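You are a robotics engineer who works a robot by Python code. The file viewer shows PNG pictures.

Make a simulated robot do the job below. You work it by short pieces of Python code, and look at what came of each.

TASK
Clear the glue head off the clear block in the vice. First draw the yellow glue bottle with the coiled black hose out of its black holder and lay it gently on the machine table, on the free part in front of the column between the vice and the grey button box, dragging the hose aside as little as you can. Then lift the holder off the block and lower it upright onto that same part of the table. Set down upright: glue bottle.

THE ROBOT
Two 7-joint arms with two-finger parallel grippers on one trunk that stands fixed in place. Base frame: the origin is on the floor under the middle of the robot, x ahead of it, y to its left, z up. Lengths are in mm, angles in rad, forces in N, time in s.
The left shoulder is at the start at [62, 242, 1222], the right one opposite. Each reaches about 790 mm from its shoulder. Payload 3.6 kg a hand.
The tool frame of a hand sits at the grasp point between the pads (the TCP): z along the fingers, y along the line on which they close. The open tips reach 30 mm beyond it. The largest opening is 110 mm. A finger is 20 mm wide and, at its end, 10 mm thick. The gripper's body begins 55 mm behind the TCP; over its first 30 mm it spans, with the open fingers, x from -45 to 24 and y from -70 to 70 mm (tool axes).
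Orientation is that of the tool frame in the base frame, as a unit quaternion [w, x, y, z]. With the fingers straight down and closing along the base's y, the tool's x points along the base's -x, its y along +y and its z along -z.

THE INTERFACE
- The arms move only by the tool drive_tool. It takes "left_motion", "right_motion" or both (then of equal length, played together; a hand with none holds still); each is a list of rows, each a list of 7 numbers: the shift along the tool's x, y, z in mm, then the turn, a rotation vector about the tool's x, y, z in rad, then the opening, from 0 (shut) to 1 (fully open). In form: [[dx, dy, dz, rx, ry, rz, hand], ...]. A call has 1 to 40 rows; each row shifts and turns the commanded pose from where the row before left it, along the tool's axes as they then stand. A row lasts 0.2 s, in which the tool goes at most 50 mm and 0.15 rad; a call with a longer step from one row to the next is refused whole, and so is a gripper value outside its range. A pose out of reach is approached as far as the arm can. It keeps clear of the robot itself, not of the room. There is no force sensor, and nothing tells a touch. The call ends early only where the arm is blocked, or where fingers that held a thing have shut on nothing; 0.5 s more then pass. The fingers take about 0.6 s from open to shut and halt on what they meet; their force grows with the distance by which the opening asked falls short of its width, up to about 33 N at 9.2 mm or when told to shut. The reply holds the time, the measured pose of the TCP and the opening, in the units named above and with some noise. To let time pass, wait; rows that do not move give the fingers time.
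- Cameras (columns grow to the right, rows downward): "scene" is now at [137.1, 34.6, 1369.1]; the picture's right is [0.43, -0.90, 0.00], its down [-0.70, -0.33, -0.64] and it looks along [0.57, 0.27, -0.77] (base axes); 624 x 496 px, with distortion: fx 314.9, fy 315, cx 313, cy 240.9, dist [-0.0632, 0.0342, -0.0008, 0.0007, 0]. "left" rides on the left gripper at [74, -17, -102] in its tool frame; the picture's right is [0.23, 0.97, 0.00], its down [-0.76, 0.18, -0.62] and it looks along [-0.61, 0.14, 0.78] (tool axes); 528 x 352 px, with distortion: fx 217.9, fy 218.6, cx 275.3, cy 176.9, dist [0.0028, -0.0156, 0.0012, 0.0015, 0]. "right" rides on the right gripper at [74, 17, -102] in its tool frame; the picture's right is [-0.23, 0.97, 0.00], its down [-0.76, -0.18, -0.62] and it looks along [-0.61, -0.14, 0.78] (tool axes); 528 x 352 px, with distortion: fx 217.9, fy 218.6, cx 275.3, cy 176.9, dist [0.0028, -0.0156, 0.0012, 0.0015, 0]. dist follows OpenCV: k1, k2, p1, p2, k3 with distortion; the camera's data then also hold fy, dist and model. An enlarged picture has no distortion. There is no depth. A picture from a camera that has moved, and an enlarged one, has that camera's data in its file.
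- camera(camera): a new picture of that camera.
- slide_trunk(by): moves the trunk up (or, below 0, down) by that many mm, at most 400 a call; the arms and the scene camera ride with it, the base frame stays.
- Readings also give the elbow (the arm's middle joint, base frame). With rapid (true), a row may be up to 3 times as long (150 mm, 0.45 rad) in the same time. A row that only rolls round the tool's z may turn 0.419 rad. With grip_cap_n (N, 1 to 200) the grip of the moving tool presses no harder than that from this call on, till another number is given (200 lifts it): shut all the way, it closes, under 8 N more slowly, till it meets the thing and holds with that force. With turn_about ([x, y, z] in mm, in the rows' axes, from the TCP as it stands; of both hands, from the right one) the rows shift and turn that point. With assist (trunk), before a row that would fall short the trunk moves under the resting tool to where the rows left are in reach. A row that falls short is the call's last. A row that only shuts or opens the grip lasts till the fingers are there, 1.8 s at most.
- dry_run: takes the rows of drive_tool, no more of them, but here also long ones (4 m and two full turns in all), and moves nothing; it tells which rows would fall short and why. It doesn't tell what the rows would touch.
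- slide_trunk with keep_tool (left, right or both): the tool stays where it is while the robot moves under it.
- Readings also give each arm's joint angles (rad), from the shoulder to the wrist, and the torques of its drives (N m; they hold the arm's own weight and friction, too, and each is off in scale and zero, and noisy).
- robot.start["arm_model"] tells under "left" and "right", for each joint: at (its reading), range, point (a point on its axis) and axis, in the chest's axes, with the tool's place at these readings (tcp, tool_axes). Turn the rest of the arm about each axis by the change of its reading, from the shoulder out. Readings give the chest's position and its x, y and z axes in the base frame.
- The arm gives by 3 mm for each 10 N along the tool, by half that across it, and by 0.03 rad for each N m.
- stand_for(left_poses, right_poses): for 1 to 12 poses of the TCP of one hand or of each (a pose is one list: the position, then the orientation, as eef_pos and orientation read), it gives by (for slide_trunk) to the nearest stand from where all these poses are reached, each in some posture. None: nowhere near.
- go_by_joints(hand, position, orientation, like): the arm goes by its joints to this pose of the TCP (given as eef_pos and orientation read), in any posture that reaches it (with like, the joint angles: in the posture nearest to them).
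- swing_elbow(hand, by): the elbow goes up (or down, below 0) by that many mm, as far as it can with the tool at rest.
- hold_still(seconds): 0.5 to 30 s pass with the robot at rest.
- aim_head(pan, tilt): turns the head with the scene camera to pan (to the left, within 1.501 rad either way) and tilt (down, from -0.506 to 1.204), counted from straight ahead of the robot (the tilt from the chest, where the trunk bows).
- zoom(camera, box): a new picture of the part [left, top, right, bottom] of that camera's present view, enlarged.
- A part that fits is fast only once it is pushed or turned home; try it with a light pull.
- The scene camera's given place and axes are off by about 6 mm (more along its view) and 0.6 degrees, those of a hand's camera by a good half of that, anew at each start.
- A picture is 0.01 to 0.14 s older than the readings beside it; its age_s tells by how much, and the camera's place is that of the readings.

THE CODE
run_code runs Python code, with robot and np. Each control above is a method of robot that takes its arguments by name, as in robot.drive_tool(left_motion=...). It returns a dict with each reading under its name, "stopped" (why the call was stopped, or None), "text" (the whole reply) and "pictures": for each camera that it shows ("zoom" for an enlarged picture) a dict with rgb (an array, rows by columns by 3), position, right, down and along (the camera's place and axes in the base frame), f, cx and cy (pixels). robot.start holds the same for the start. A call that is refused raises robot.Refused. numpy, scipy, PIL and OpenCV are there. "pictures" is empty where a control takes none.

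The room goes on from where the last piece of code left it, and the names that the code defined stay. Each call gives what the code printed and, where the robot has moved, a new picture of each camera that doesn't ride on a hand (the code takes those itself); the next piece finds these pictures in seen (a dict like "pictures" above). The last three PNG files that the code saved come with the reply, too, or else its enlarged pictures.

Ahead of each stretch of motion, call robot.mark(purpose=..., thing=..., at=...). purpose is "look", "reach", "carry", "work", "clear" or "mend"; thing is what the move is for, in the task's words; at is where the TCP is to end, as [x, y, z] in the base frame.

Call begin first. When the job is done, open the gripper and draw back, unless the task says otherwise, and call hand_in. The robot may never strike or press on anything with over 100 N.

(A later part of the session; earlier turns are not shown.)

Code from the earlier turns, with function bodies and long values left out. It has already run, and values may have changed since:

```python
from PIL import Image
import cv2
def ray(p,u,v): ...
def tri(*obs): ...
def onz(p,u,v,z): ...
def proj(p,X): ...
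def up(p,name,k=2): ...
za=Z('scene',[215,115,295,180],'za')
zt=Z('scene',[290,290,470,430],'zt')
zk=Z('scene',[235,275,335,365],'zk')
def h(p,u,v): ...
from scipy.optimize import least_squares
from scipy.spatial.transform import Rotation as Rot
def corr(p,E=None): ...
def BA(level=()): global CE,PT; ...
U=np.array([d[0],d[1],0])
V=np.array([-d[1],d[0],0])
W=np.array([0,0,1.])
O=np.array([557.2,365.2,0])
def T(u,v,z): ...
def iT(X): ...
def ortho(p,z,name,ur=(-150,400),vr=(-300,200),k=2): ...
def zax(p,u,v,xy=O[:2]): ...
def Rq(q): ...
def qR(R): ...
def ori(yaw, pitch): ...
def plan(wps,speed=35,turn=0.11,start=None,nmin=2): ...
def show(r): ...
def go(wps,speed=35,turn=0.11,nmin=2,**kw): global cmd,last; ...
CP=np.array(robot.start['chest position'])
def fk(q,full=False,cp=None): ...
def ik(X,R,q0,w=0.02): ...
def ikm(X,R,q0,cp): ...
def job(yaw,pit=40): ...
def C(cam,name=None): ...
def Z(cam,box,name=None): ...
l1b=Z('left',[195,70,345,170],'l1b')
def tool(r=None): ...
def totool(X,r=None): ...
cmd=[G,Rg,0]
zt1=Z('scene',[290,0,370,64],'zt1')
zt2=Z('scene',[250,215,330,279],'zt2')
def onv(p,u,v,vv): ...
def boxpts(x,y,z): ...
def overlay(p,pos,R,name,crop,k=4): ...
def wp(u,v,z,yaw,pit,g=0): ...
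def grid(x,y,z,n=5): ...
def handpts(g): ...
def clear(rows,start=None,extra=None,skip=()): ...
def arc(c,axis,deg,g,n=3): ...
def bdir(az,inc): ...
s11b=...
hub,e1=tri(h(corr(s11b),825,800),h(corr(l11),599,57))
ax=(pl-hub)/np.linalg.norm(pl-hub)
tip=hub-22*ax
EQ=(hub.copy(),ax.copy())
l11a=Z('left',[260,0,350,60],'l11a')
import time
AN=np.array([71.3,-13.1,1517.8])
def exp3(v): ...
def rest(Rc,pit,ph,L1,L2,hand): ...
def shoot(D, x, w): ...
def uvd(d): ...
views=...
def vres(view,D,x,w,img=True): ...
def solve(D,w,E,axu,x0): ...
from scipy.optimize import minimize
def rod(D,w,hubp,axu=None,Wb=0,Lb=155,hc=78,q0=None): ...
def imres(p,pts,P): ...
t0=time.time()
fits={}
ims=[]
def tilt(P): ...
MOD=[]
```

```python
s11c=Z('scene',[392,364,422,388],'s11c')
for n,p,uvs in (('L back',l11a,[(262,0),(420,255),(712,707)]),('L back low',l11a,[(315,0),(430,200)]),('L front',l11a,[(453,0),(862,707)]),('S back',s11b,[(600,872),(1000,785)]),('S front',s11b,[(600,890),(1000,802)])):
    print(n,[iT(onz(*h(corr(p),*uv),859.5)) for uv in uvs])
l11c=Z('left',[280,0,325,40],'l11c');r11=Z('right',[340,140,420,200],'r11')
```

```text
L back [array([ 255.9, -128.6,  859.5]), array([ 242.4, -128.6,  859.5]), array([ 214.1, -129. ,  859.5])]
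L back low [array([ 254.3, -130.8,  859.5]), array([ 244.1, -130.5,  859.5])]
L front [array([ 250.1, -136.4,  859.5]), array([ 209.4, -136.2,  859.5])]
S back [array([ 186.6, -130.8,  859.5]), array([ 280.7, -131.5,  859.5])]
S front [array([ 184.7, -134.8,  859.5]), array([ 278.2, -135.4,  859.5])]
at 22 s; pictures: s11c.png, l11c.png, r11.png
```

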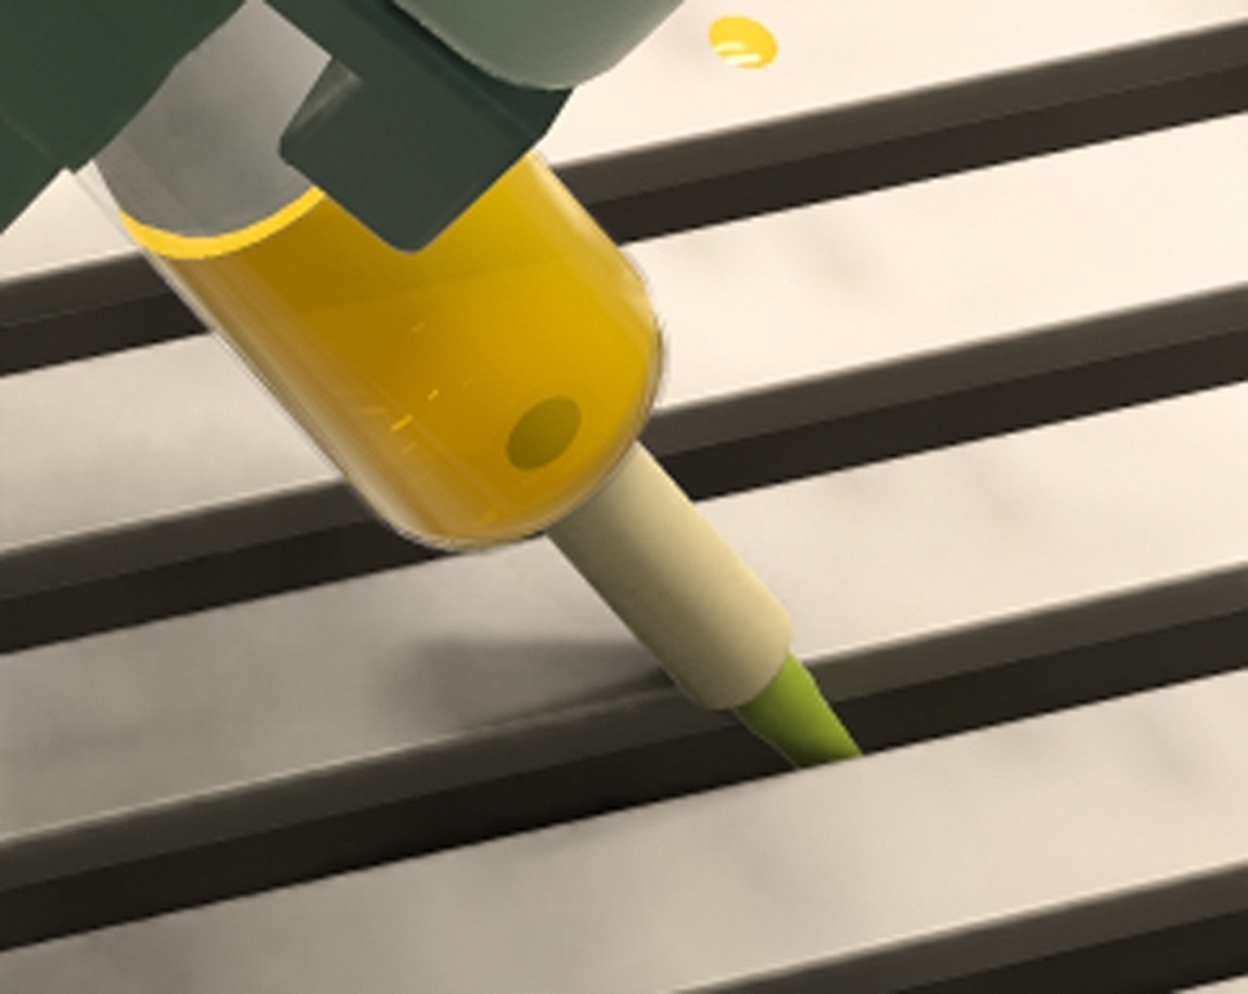

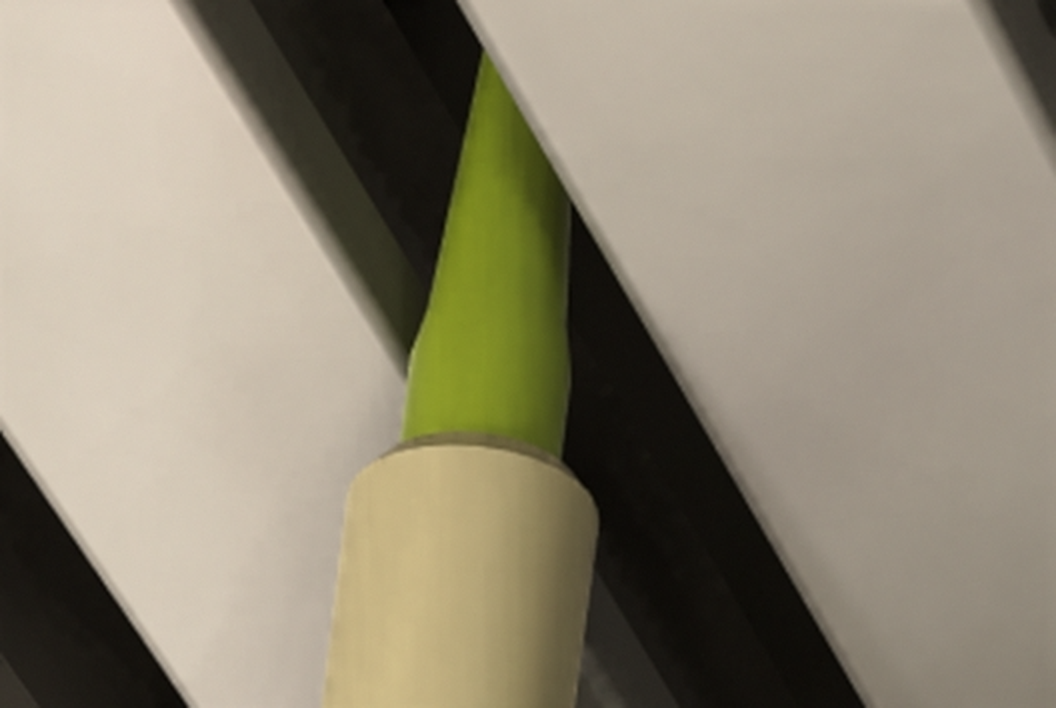

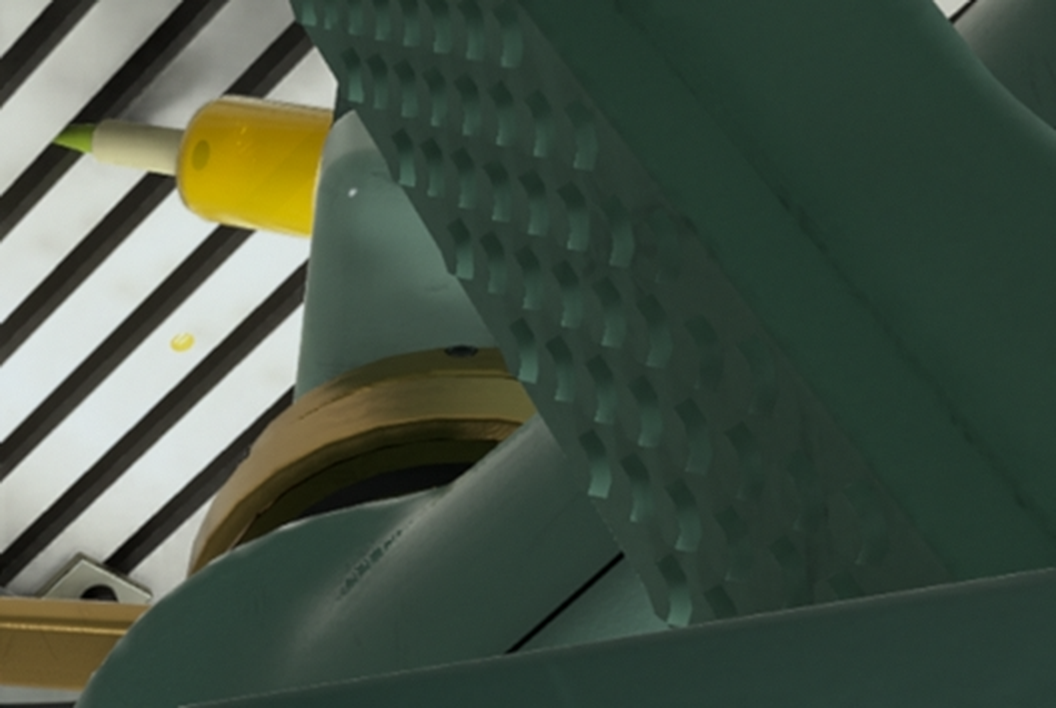

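```python
def width(p,row,c0,c1):
    g=p['rgb'][row-1:row+2,c0:c1].astype(float).mean((0,2));i=g.argmin();lo=np.median(g[g<g[i]+25])
    out=[]
    for sg in (-1,1):
        j=i
        while 4<j<len(g)-5 and g[j]<lo+45: j+=sg
        bg=g[j+3*sg];inn=g[j-3*sg];th=(bg+inn)/2;j-=3*sg
        while g[j+sg]<th: j+=sg
        out.append(j+sg*(th-g[j])/(g[j+sg]-g[j]))
    return round(out[1]-out[0],2)
print('top',[width(zt1,r,245,305) for r in (24,30,36,52,58)],zt1['f'])
print('cap',[width(za,r,220,270) for r in (8,14,20,26)],za['f'],(PT['hose0']+5*W-corr(za)['position'])@corr(za)['along'])
print('mid',[width(zt2,r,230,290) for r in (150,155,160)],zt2['f'],zax(zt2,259,155),(T(*zax(zt2,259,155))-corr(zt2)['position'])@corr(zt2)['along'])
print('l1b',[width(l1b,r,215,260) for r in (349,351)],l1b['f'],(PT['hose0']-corr(l1b)['position'])@corr(l1b)['along'])
for D,w_,Wb,q in MOD:
    for uv in ((71,-13),(85,-24),(95,-24),(105,-24),(105,-46),(120,-46)):
        hp=np.array([*uv,859.5]);P,q1,F=rod(D,w_,hp,np.array([0,0,1.]),Wb,156,78,q)
        r2=P[-1]-P[-2]+156*W;print(uv,(2e-4*r2[:2]*156/F[2]).round(1),(F/Wb).round(2))
print('cable',iT(tri(h(corr(zk),1040,855),h(corr(r2),243,432))[0]),'plug',iT(tri(h(corr(zk),938,826),h(corr(r2),336,395))[0]),'block',iT(tri(h(corr(zk),950,664),h(corr(r2),352,494))[0]))
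ortho(zt,859.5,'ortho2',ur=(50,300),vr=(-200,50),k=4)
```

```text
top [np.float64(24.87), np.float64(24.83), np.float64(24.74), np.float64(24.73), np.float64(24.56)] 2325.4
cap [np.float64(17.94), np.float64(17.91), np.float64(26.11), np.float64(31.09)] 2349.1 559.5474820301297
mid [np.float64(19.22), np.float64(19.15), np.float64(18.94)] 2435.7 [ 3.4000e+00 -5.0000e-01  1.1663e+03] 571.6005978072874
l1b [np.float64(16.53), np.float64(16.63)] 765.2 204.47255486108426
(71, -13) [ 1.5 -0.1] [ 0.01 -0.    0.96]
(85, -24) [ 5.3 -3.1] [ 0.02 -0.01  0.96]
(95, -24) [ 8.1 -3.1] [ 0.03 -0.01  0.96]
(105, -24) [10.8 -3.1] [ 0.03 -0.01  0.96]
(105, -46) [10.9 -9.2] [ 0.03 -0.03  0.95]
(120, -46) [15.2 -9.3] [ 0.05 -0.03  0.95]
(71, -13) [ 1.  -0.1] [ 0.   -0.    0.84]
(85, -24) [ 4.4 -2.7] [ 0.01 -0.01  0.84]
(95, -24) [ 6.8 -2.7] [ 0.02 -0.01  0.83]
(105, -24) [ 9.3 -2.8] [ 0.03 -0.01  0.83]
(105, -46) [ 9.4 -8.2] [ 0.03 -0.03  0.83]
(120, -46) [13.2 -8.3] [ 0.04 -0.03  0.83]
Traceback (most recent call last):
  File "code39", line 19, in <module>
    print('cable',iT(tri(h(corr(zk),1040,855),h(corr(r2),243,432))[0]),'plug',iT(tri(h(corr(zk),938,826),h(corr(r2),336,395))[0]),'block',iT(tri(h(corr(zk),950,664),h(corr(r2),352,494))[0]))
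                                                ~~~~^^^^
  File "code7", line 31, in corr
    e=E[CI[p['cam']]];R=np.array([p['right'],p['down'],p['along']]).T
           ~^^^^^^^
IndexError: only integers, slices (`:`), ellipsis (`...`), numpy.newaxis (`None`) and integer or boolean arrays are valid indices
at 22 s; pictures: none, as the robot has not moved
```

```python
p,R=tool();cmd=[p,cmd[1],cmd[2]];R=cmd[1]
Q=Rot.from_rotvec(-V*np.radians(3));ax2=Q.apply(ax);print(uvd(ax).round(2),uvd(ax2).round(2))
yv=R.apply([0,1,0]);y2=yv-(yv@ax2)*ax2;y2/=np.linalg.norm(y2);Rn=Rot.from_rotvec(np.cross(yv,y2))*R
w=[(hub+83*ax2-Rn.apply([0,0,10]),Rn,.42)];print(totool(w[0][0]),(Rn*R.inv()).magnitude())
rows=plan(w,8,.06);t=robot.dry_run(left_motion=rows)['text'];print(len(rows),clear(rows),t)
if 'every row' in t:
    robot.mark(purpose='mend',thing='yellow glue bottle',at=[float(x) for x in w[-1][0]])
    go(w,speed=8,turn=.06)
    l12=C('left','l12');s12b=Z('scene',[330,300,450,400],'s12b');r12=Z('right',[340,130,440,200],'r12')
```

```text
[-0.58  0.41  0.7 ] [-0.62  0.41  0.67]
[-8.6 10.4 11.2] 0.10751559686909397
4 {} every row is in reach
stopped None t 23.4 tcp [620.3, 163.1, 928.9] uvz [187.4 -98.6 928.9] err [ 1.   1.1 -0.1] [-0.006  0.002 -0.001] w 45.2
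 q [1.208, 0.243, -1.124, 1.166, 1.25, -2.039, 2.979] tau [14.11, -0.87, 4.53, 4.91, -0.46, -0.2, -0.09] elbow [341.2, 291.5, 1089.4] chest [42.5, 0.7, 1225.0]
at 23 s; pictures: scene, l12.png, s12b.png, r12.png
```

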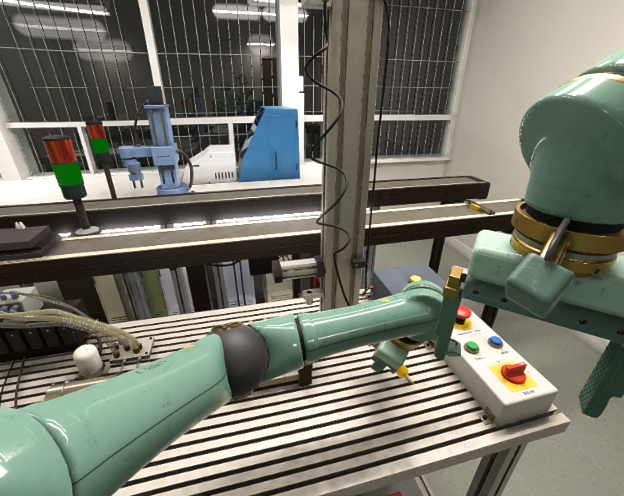

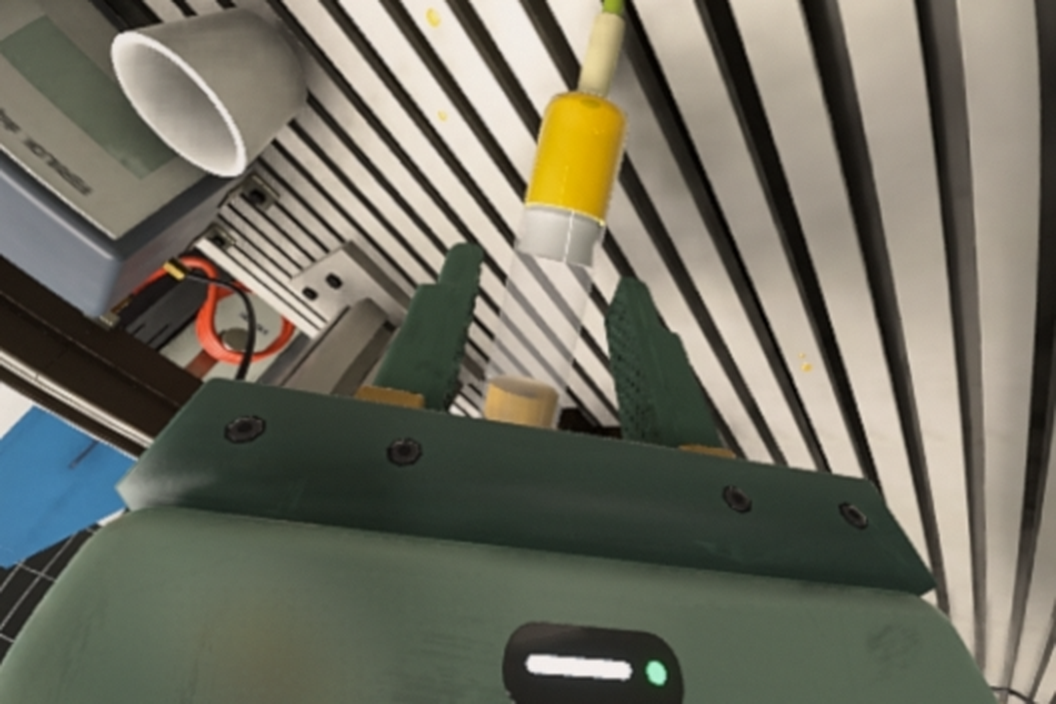

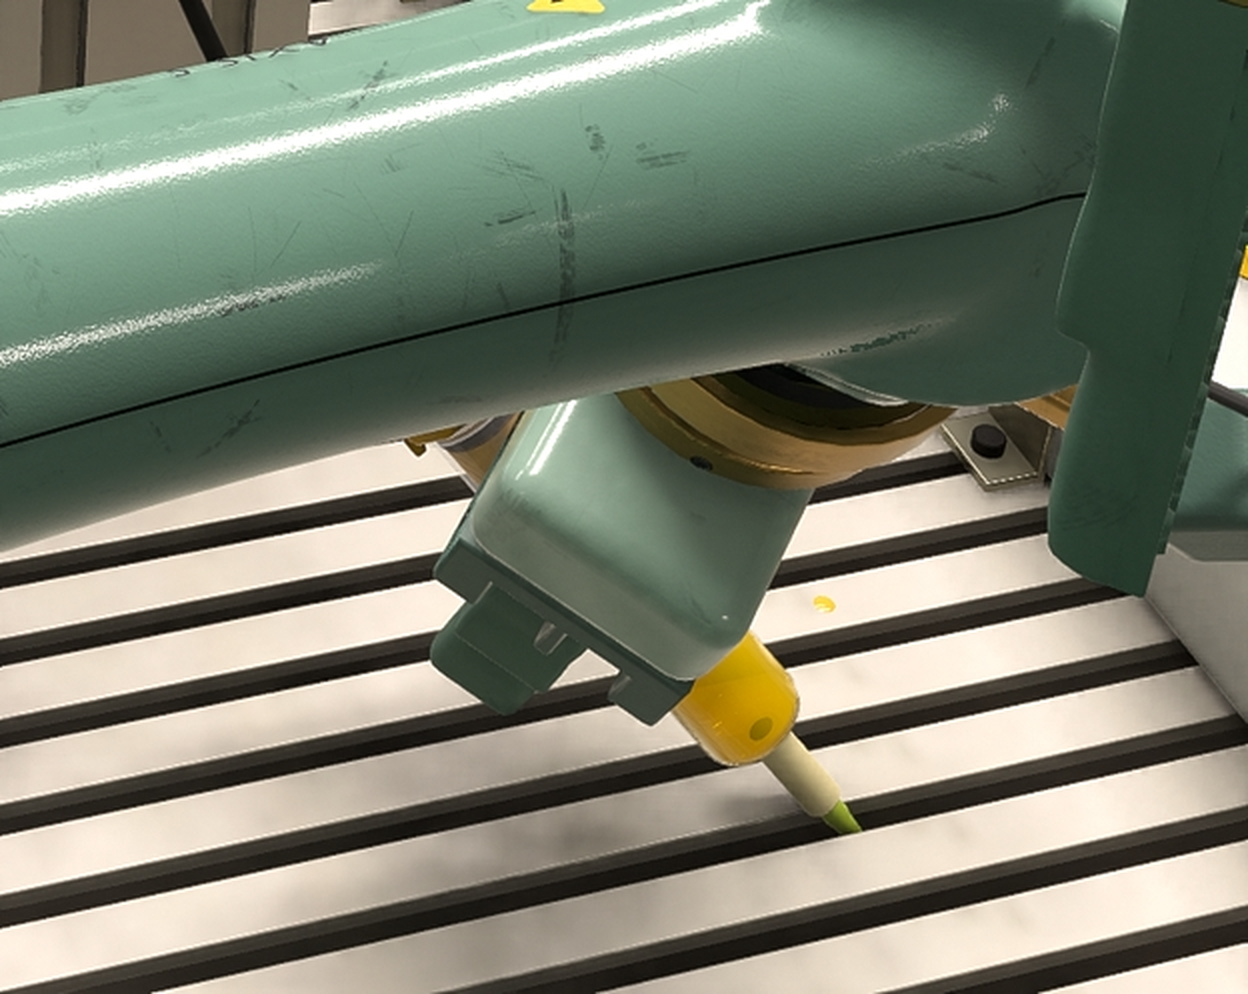

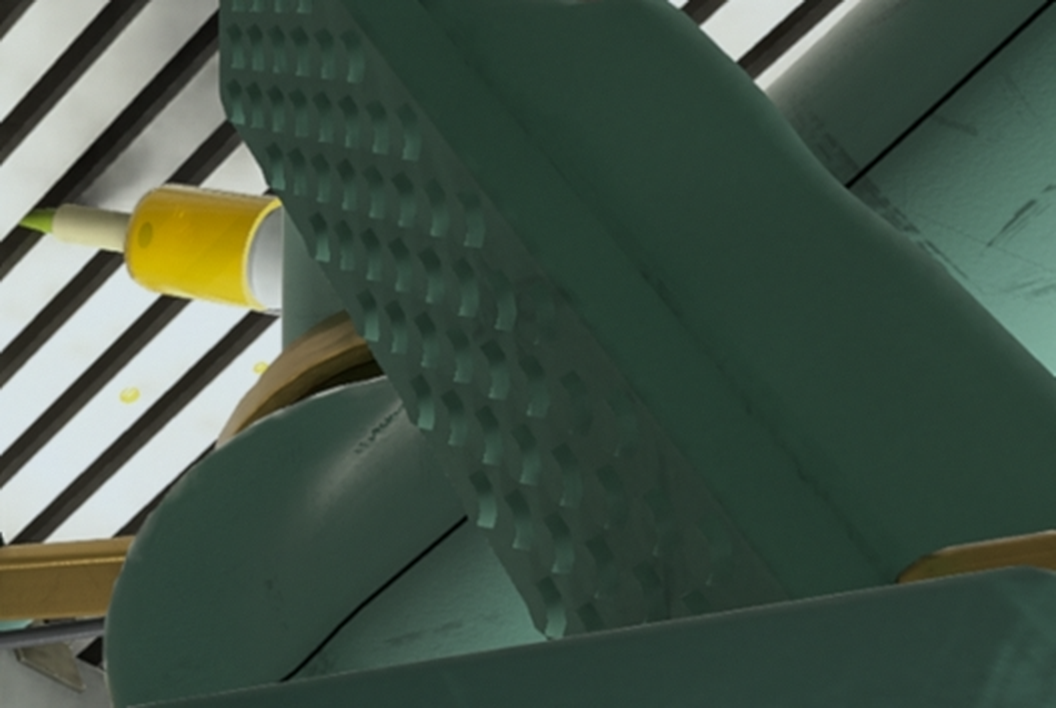

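```python
for AN in (np.array([72.,-8,1518]),np.array([68.,-25,1515])):
    D,w_,Wb,q=MOD[1];lo,hi=0,1e-3
    for i in range(9):
        Wb=(lo+hi)/2;P,q,F=rod(D,w_,np.array([239.5,-130.5,863.7]),Wb=Wb,q0=q);d_=P[-2]-P[-1]
        if np.degrees(np.arctan2(-d_[0],d_[2]))>40: hi=Wb
        else: lo=Wb
    print(AN,Wb,tilt(P))
    for uv in ((115,-24),(130,-24),(120,-46),(130,-46),(140,-46),(150,-46)):
        P,q1,F=rod(D,w_,np.array([*uv,861.]),None,Wb,155,78,q);print('  ',uv,tilt(P),((P[-1]+P[-2])/2).round())
ortho(zt,859.5,'ortho2',ur=(50,300),vr=(-200,50),k=4)
hub,e1=tri(h(corr(s12b),828,803),h(corr(l12),611,20));wh,e2=tri((corr(s11b),*proj(corr(s11b),EQ[0]+65*EQ[1])),h(corr(l12),554,256))
print(iT(hub),e1,iT(wh),e2)
for s_ in (0,21,87,105,143,177): print(s_,totool(tip+s_*ax))
print(totool(hub),totool(wh))
```

```text
[  72.   -8. 1518.] 0.000521484375 (46, 144)
   (115, -24) (22, 161) [ 88. -14. 931.]
   (130, -24) (26, 165) [ 98. -15. 929.]
   (120, -46) (26, 144) [ 93. -26. 929.]
   (130, -46) (28, 148) [100. -27. 928.]
   (140, -46) (29, 152) [107. -28. 927.]
   (150, -46) (31, 155) [114. -29. 925.]
[  68.  -25. 1515.] 0.000490234375 (45, 149)
   (115, -24) (21, -179) [ 87. -24. 931.]
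   (130, -24) (25, -180) [ 97. -24. 929.]
   (120, -46) (23, 159) [ 91. -35. 930.]
   (130, -46) (26, 162) [ 98. -36. 929.]
   (140, -46) (28, 164) [105. -36. 928.]
   (150, -46) (30, 166) [113. -37. 927.]
[ 239.7 -130.4  863.8] [0.5, 0.5] [ 201.9 -102.3  907.4] [1.0, 1.0]
0 [96.   1.6 53.7]
21 [77.3  0.8 44.3]
87 [18.2 -1.5 14.9]
105 [ 2.1 -2.1  6.9]
143 [-31.9  -3.4 -10.1]
177 [-62.3  -4.6 -25.2]
[77.5  0.6 44.5] [19.3 -2.  17.7]
at 23 s; pictures: ortho2.png
```

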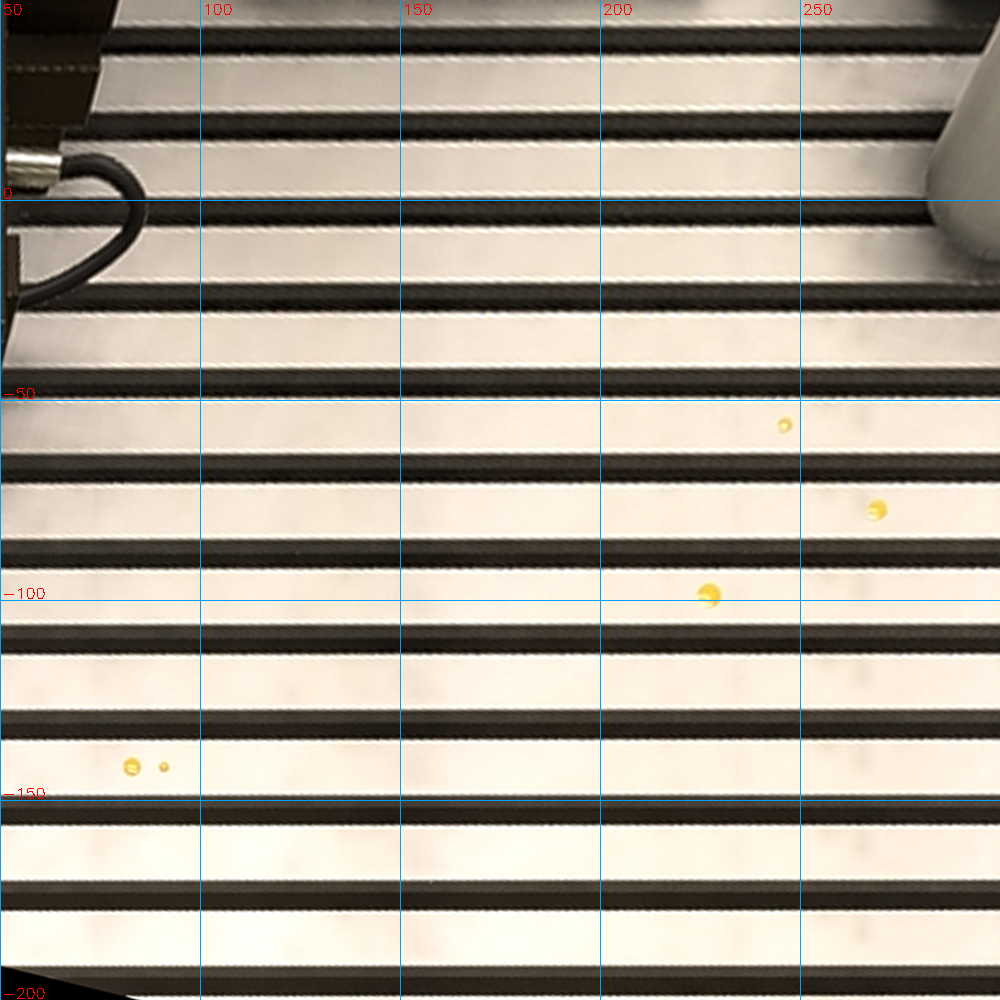

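```python
p,R=tool();R=cmd[1]
last=robot.drive_tool(left_motion=[[0,-1.5,0,0,0,0,.3],[0,0,0,0,0,0,0]]);cmd=[p+R.apply([0,-1.5,0]),R,0];show(last)
l13=C('left','l13');s13b=Z('scene',[330,300,450,400],'s13b');r13=Z('right',[340,130,440,200],'r13')
```

```text
stopped None t 24.5 tcp [619.8, 162.9, 928.4] uvz [187.2 -99.1 928.4] err [-1.9 -0.1 -0.9] [-0.004  0.    -0.002] w 23.9
 q [1.21, 0.241, -1.124, 1.161, 1.246, -2.032, 2.971] tau [14.3, -0.99, 4.02, 4.17, -0.73, -0.26, -0.06] elbow [341.6, 288.3, 1093.0] chest [42.4, 0.6, 1225.0]
at 25 s; pictures: scene, l13.png, s13b.png, r13.png
```

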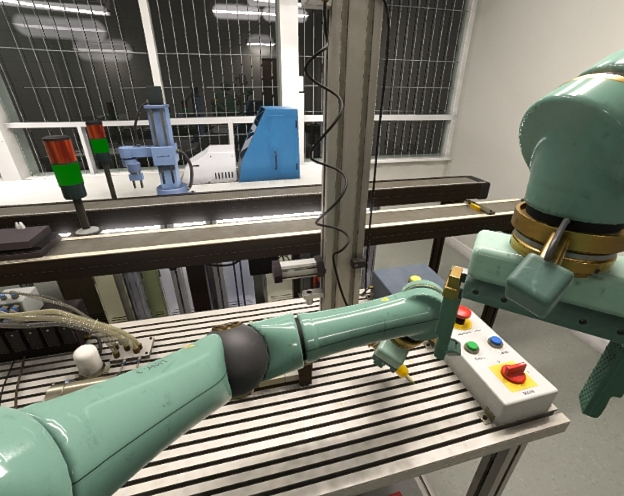

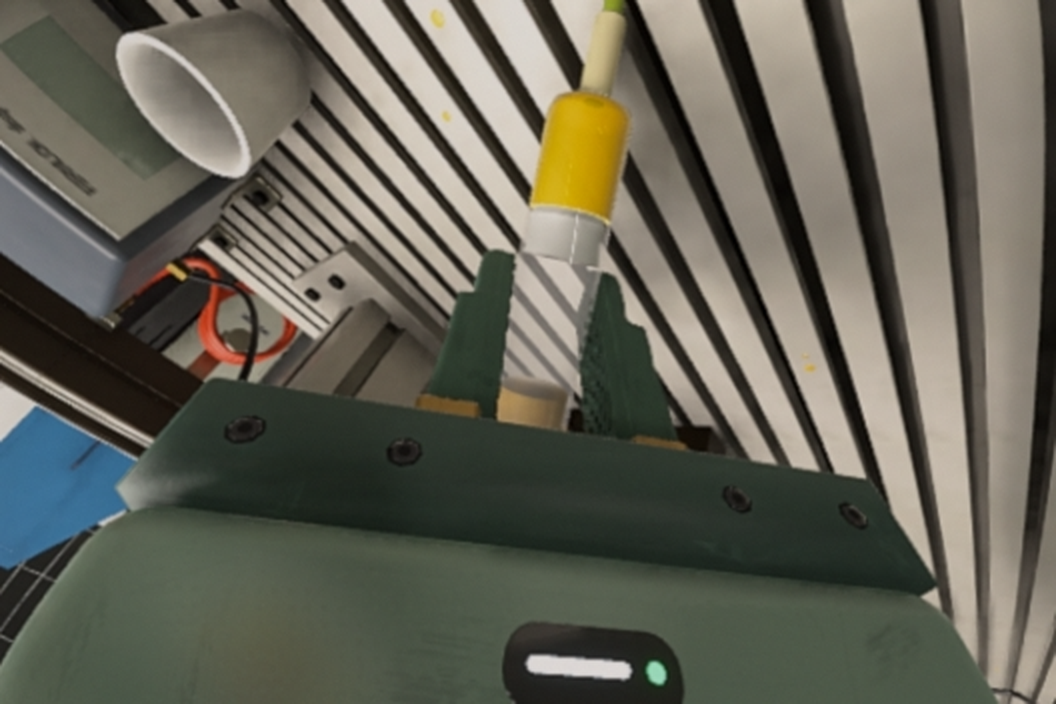

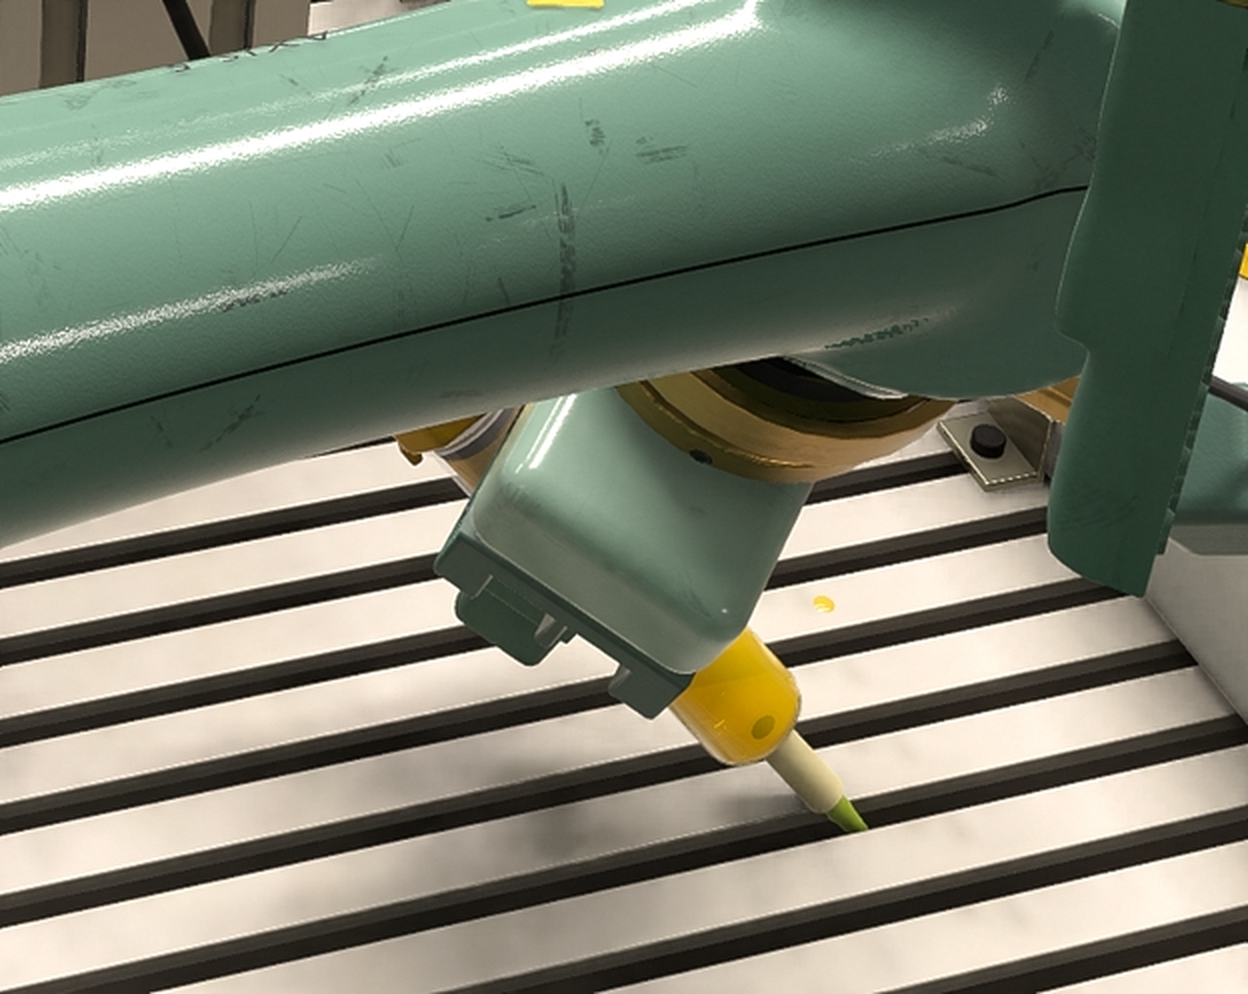

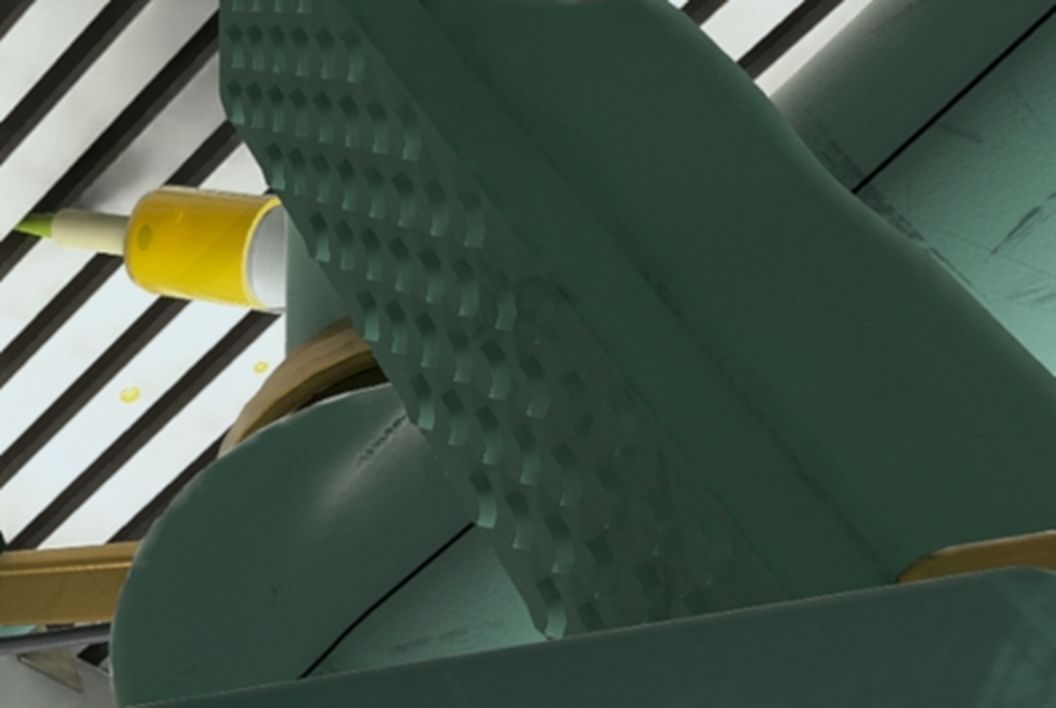

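```python
hub,e1=tri(h(corr(s13b),832,801),h(corr(l13),613,18),h(corr(r13),56,226));wh,e2=tri(h(corr(r13),297,263),h(corr(l13),563,259));dt,e3=tri(h(corr(s13b),763,726),h(corr(l13),595,101),h(corr(r13),145,237))
print(iT(hub),e1,iT(wh),e2,e3,totool(hub),totool(dt),totool(wh))
HT=totool(hub).astype(float);AXT=np.array([-.897,-.005,-.442]);AXT/=np.linalg.norm(AXT)
p,R=tool();cmd=[p,cmd[1],0];R=cmd[1];axw=R.apply(AXT);print(uvd(axw).round(2))
def bpose(hubw,axis,yaw,g=0):
    axis=axis/np.linalg.norm(axis);hd=np.array([np.cos(np.radians(yaw)),np.sin(np.radians(yaw)),0])
    Rn=Rot.align_vectors([axis,hd],[AXT,[0,0,1]],weights=[1e4,1])[0]
    return (hubw-Rn.apply(HT),Rn,g)
AF=-np.tan(np.radians(22))*U+np.tan(np.radians(8))*V+W;AF/=np.linalg.norm(AF);HF=T(138,-45.8,861.5)
bot=np.array([HT+s_*AXT for s_ in np.linspace(-21,156,12)])
for yaw in (45,55,65):
    w=[(p+22*axw,R,0),bpose(T(190,-88,900),axw+AF,(yaw+75)/2),bpose(HF+30*AF,AF,yaw)]
    rows=plan(w[:1],8)+plan(w[1:],20,.1,start=w[0])+plan([bpose(HF,AF,yaw)],10,start=w[-1])
    print(yaw,len(rows),clear(rows,extra=bot),robot.dry_run(left_motion=rows)['text'])
    f_=bpose(HF,AF,yaw);print('  lowest',(f_[0]+f_[1].apply(handpts(.4)))[:,2].min(),ikm(f_[0],f_[1],np.array(last['left_joint angles']),CP))
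```

```text
[ 240.  -130.2  865.3] [0.3, 0.2, 0.5] [ 204.2 -111.3  914.9] [1.2, 1.2] [0.4, 1.2, 0.8] [76.9 -0.8 42.9] [57.3 -1.3 34. ] [24.  -0.9  6.7]
[-0.61  0.39  0.69]
45 18 {('hand', 'vice'): (21, 17), ('hand', 'vice2'): (22, 15), ('load', 'vice2'): (36, 17)} every row is in reach
  lowest 906.4385996032895 (array([ 1.1726964 ,  0.6572273 , -1.44822332,  1.67699026,  0.67197039,
       -1.80123084,  2.71882958]), np.float64(0.001050595417945662))
55 18 {('hand', 'vice2'): (19, 17), ('load', 'vice2'): (36, 17), ('hand', 'vice'): (33, 17)} every row is in reach
  lowest 906.2335440684001 (array([ 1.12536367,  0.56984282, -1.31807576,  1.59074017,  0.79555158,
       -1.98549087,  2.77541985]), np.float64(0.0007320963855623476))
65 16 {('hand', 'vice2'): (16, 15), ('load', 'vice2'): (36, 15)} every row is in reach
  lowest 906.459226647327 (array([ 1.08318451,  0.46864621, -1.17766596,  1.47810029,  0.88928712,
       -2.1660445 ,  2.83988101]), np.float64(0.0006390085731967552))
at 25 s; pictures: scene
```

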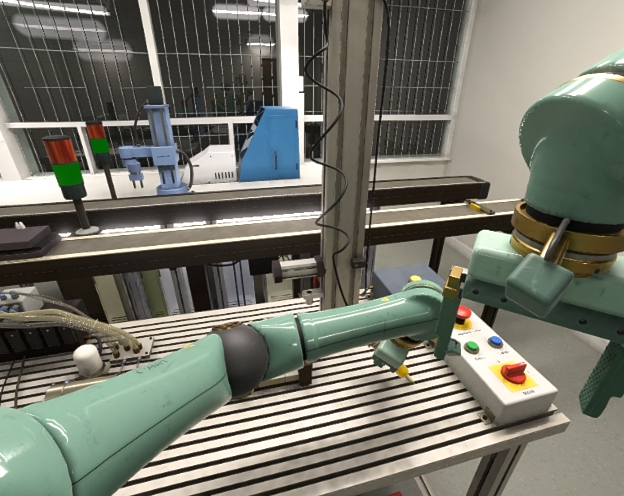

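```python
YB=50
w=[(p+22*axw,R,0),bpose(T(190,-88,900),axw+AF,63),bpose(HF+28*AF,AF,YB)]
rows=plan(w[:1],10)+plan(w[1:],20,.1,start=w[0])
robot.mark(purpose='carry',thing='yellow glue bottle',at=[float(x) for x in bpose(HF,AF,YB)[0]])
last=robot.drive_tool(left_motion=rows);cmd=list(w[-1]);show(last)
l14=C('left','l14');s14b=Z('scene',[290,290,410,390],'s14b');r14=Z('right',[380,90,480,170],'r14')
```

```text
stopped None t 27.5 tcp [599.7, 273.6, 967.8] uvz [ 94.8 -34.9 967.8] err [ 1.  -0.2 -0.5] [0.001 0.002 0.001] w 24.0
 q [1.189, 0.66, -1.37, 1.709, 0.81, -1.953, 2.747] tau [12.31, 1.27, 5.86, 3.03, -0.86, -0.69, -0.07] elbow [295.2, 410.3, 1098.1] chest [42.5, 1.3, 1222.4]
at 28 s; pictures: scene, l14.png, s14b.png, r14.png
```

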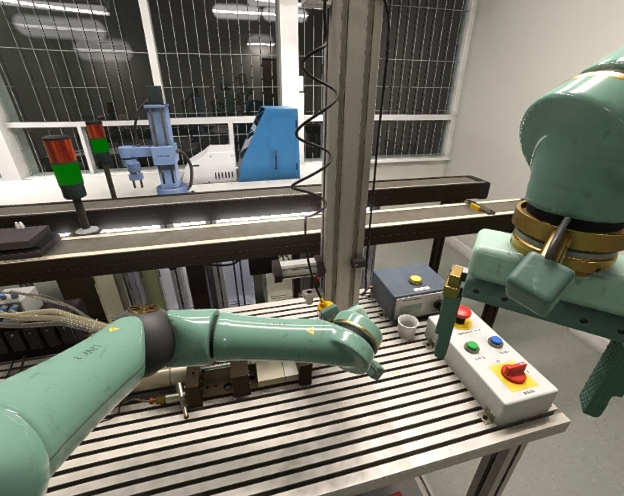

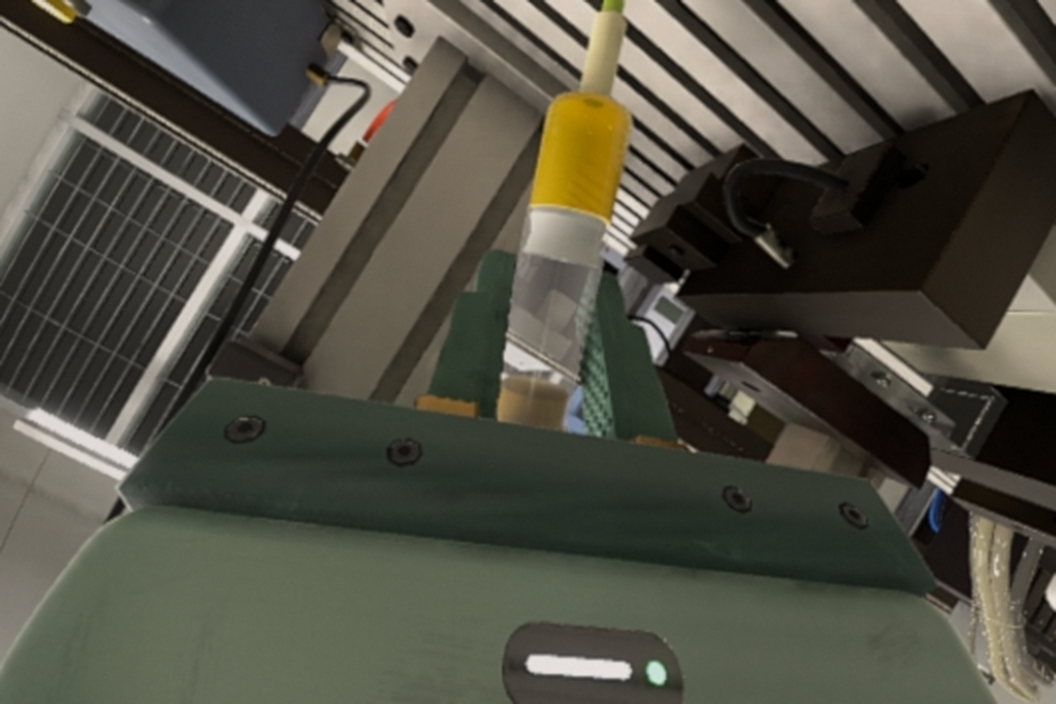

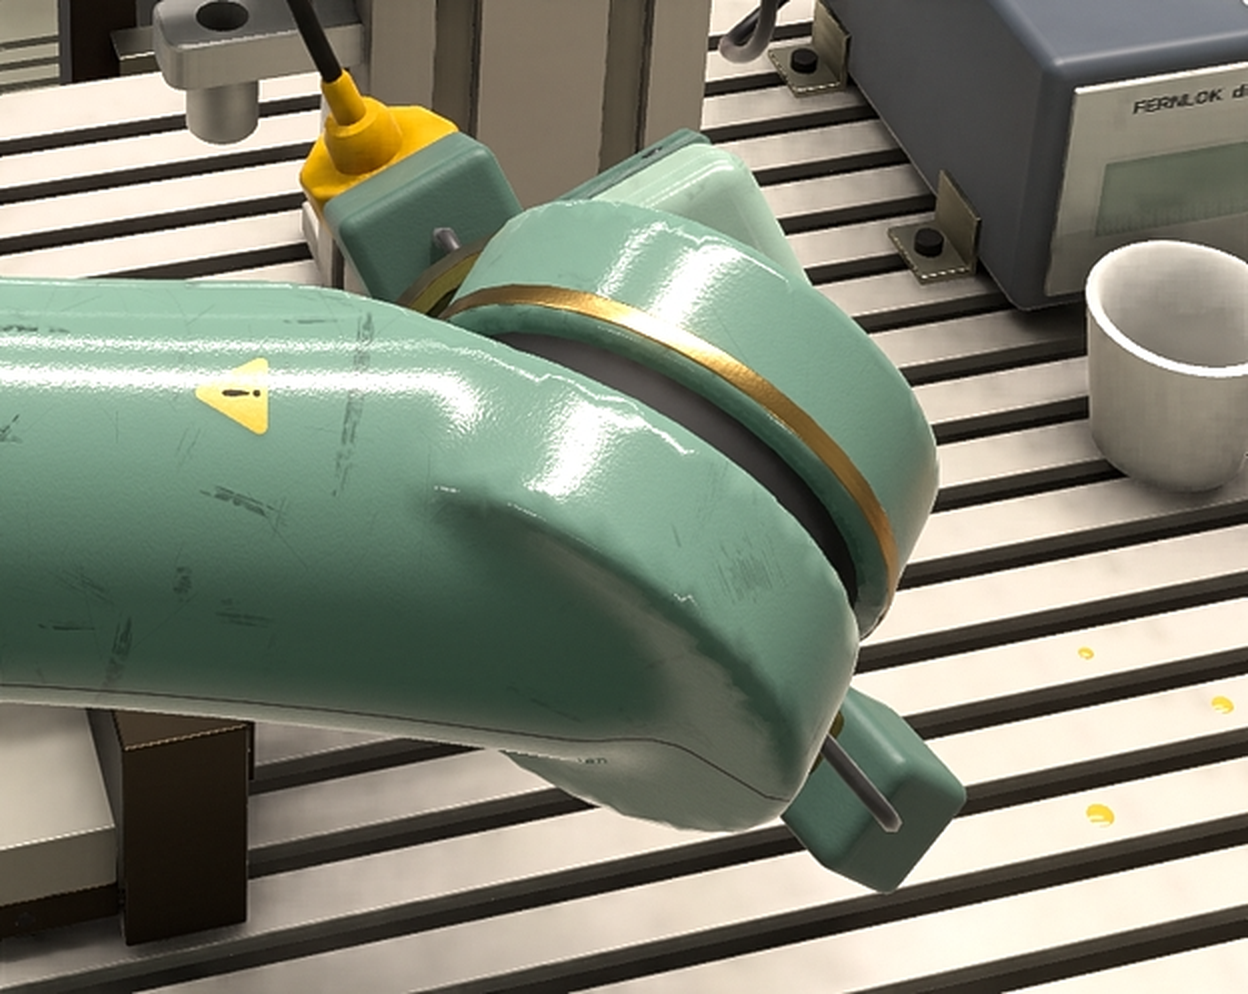

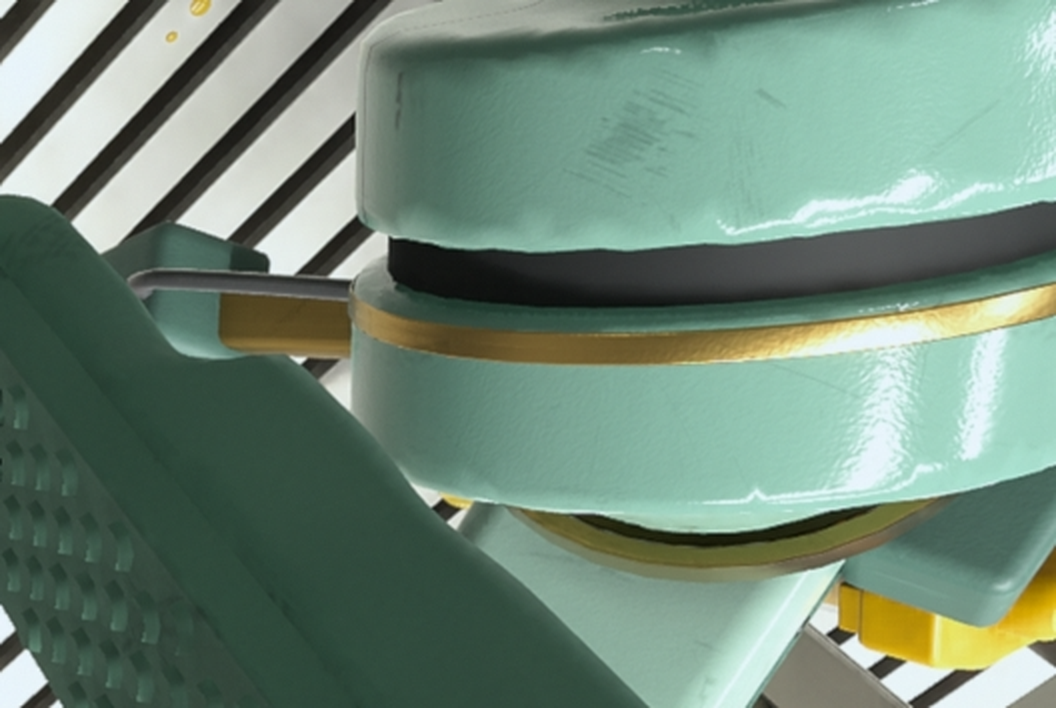

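```python
l14a=Z('left',[270,0,528,172]);im=cv2.resize(l14a['rgb'],None,fx=2,fy=2,interpolation=cv2.INTER_CUBIC)
for k in range(-2,4):
    for e in (-3.7,3.7):
        v_=-45.8+21.4*k+e;cv2.polylines(im,[np.array([proj(corr(l14a),T(u_,v_,859.5))*2+.5 for u_ in (45,140)]).astype(np.int32)],False,(255,0,0) if k==0 else (0,255,0),1)
Image.fromarray(im).save('l14a.png')
p,R=tool()
print('hose start px',(proj(corr(s14b),p+R.apply(HT+156*AXT))*2+.5).round(),'seen 335,78')
print('hub',iT(p+R.apply(HT)),'tip',iT(p+R.apply(HT-21*AXT)),'entry',iT(p+R.apply(HT-30*AXT)),(proj(corr(l14a),p+R.apply(HT))*2+.5).round())
for n in ('jawbot','jawFR','jawFL'): print(n,(proj(corr(l14a),PT[n])*2+.5).round())
l14b=Z('left',[335,150,505,263],'l14b')
```

```text
hose start px [331.  71.] seen 335,78
hub [128.3 -41.7 886.6] tip [136.  -44.4 867.3] entry [139.3 -45.6 859. ] [133.  84.]
jawbot [947. 215.]
jawFR [713. 602.]
jawFL [834. 706.]
at 28 s; pictures: l14a.png, l14b.png
```

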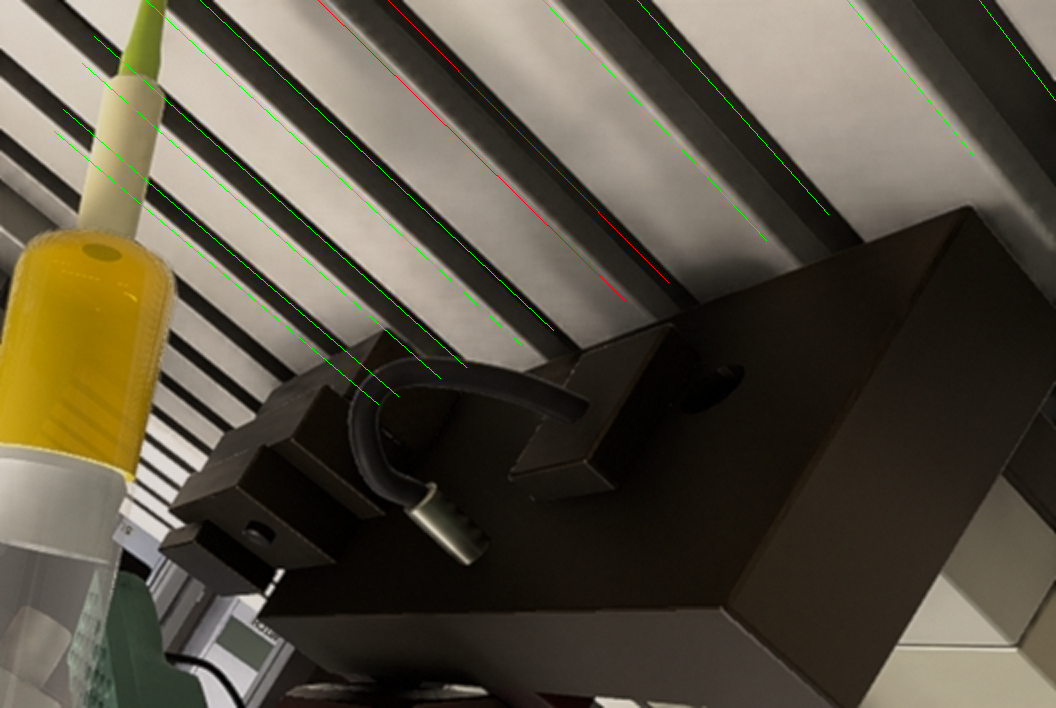

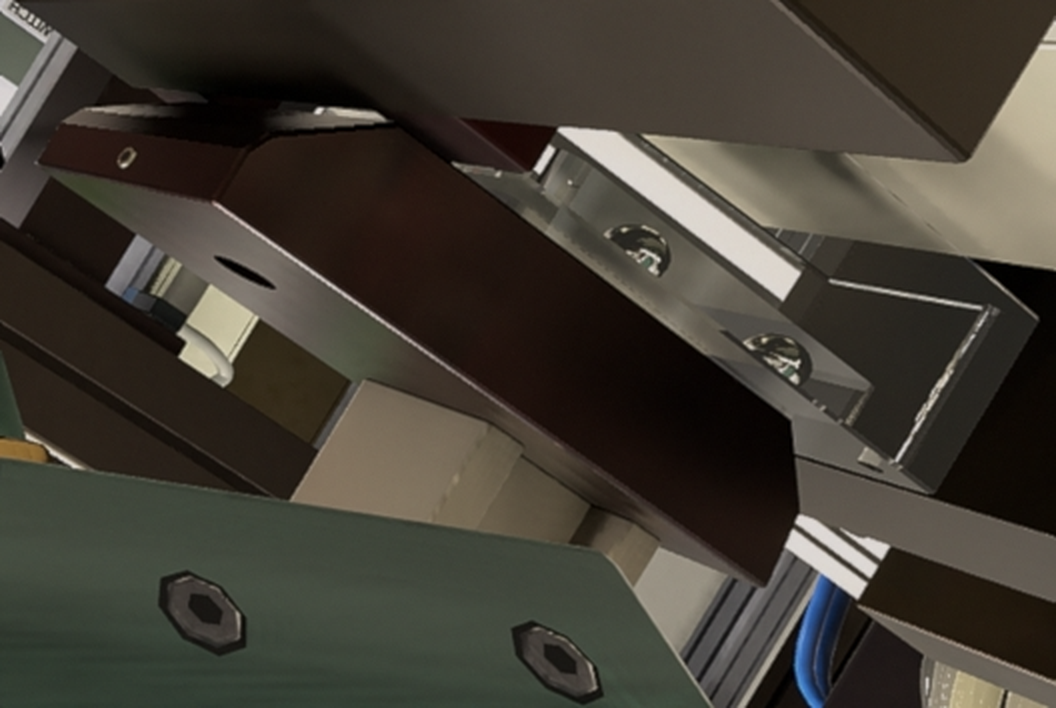

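```python
go([bpose(HF+.8*AF-.4*V,AF,YB)],speed=6)
l15=C('left','l15');l15a=Z('left',[265,0,355,60],'l15a');r15=Z('right',[380,90,480,170],'r15')
p,R=tool();print(iT(p+R.apply(HT)))
```

```text
stopped None t 29.3 tcp [604.3, 263.4, 943.9] uvz [105.2 -38.8 943.9] err [ 1.2 -0.5  0.6] [0.001 0.002 0.001] w 24.1
 q [1.159, 0.611, -1.391, 1.634, 0.75, -1.901, 2.751] tau [12.27, 2.47, 5.64, 3.72, -0.91, -0.52, -0.13] elbow [299.0, 397.6, 1090.1] chest [42.7, 1.2, 1222.3]
[138.7 -45.7 862.7]
at 29 s; pictures: scene, l15.png, l15a.png, r15.png
```

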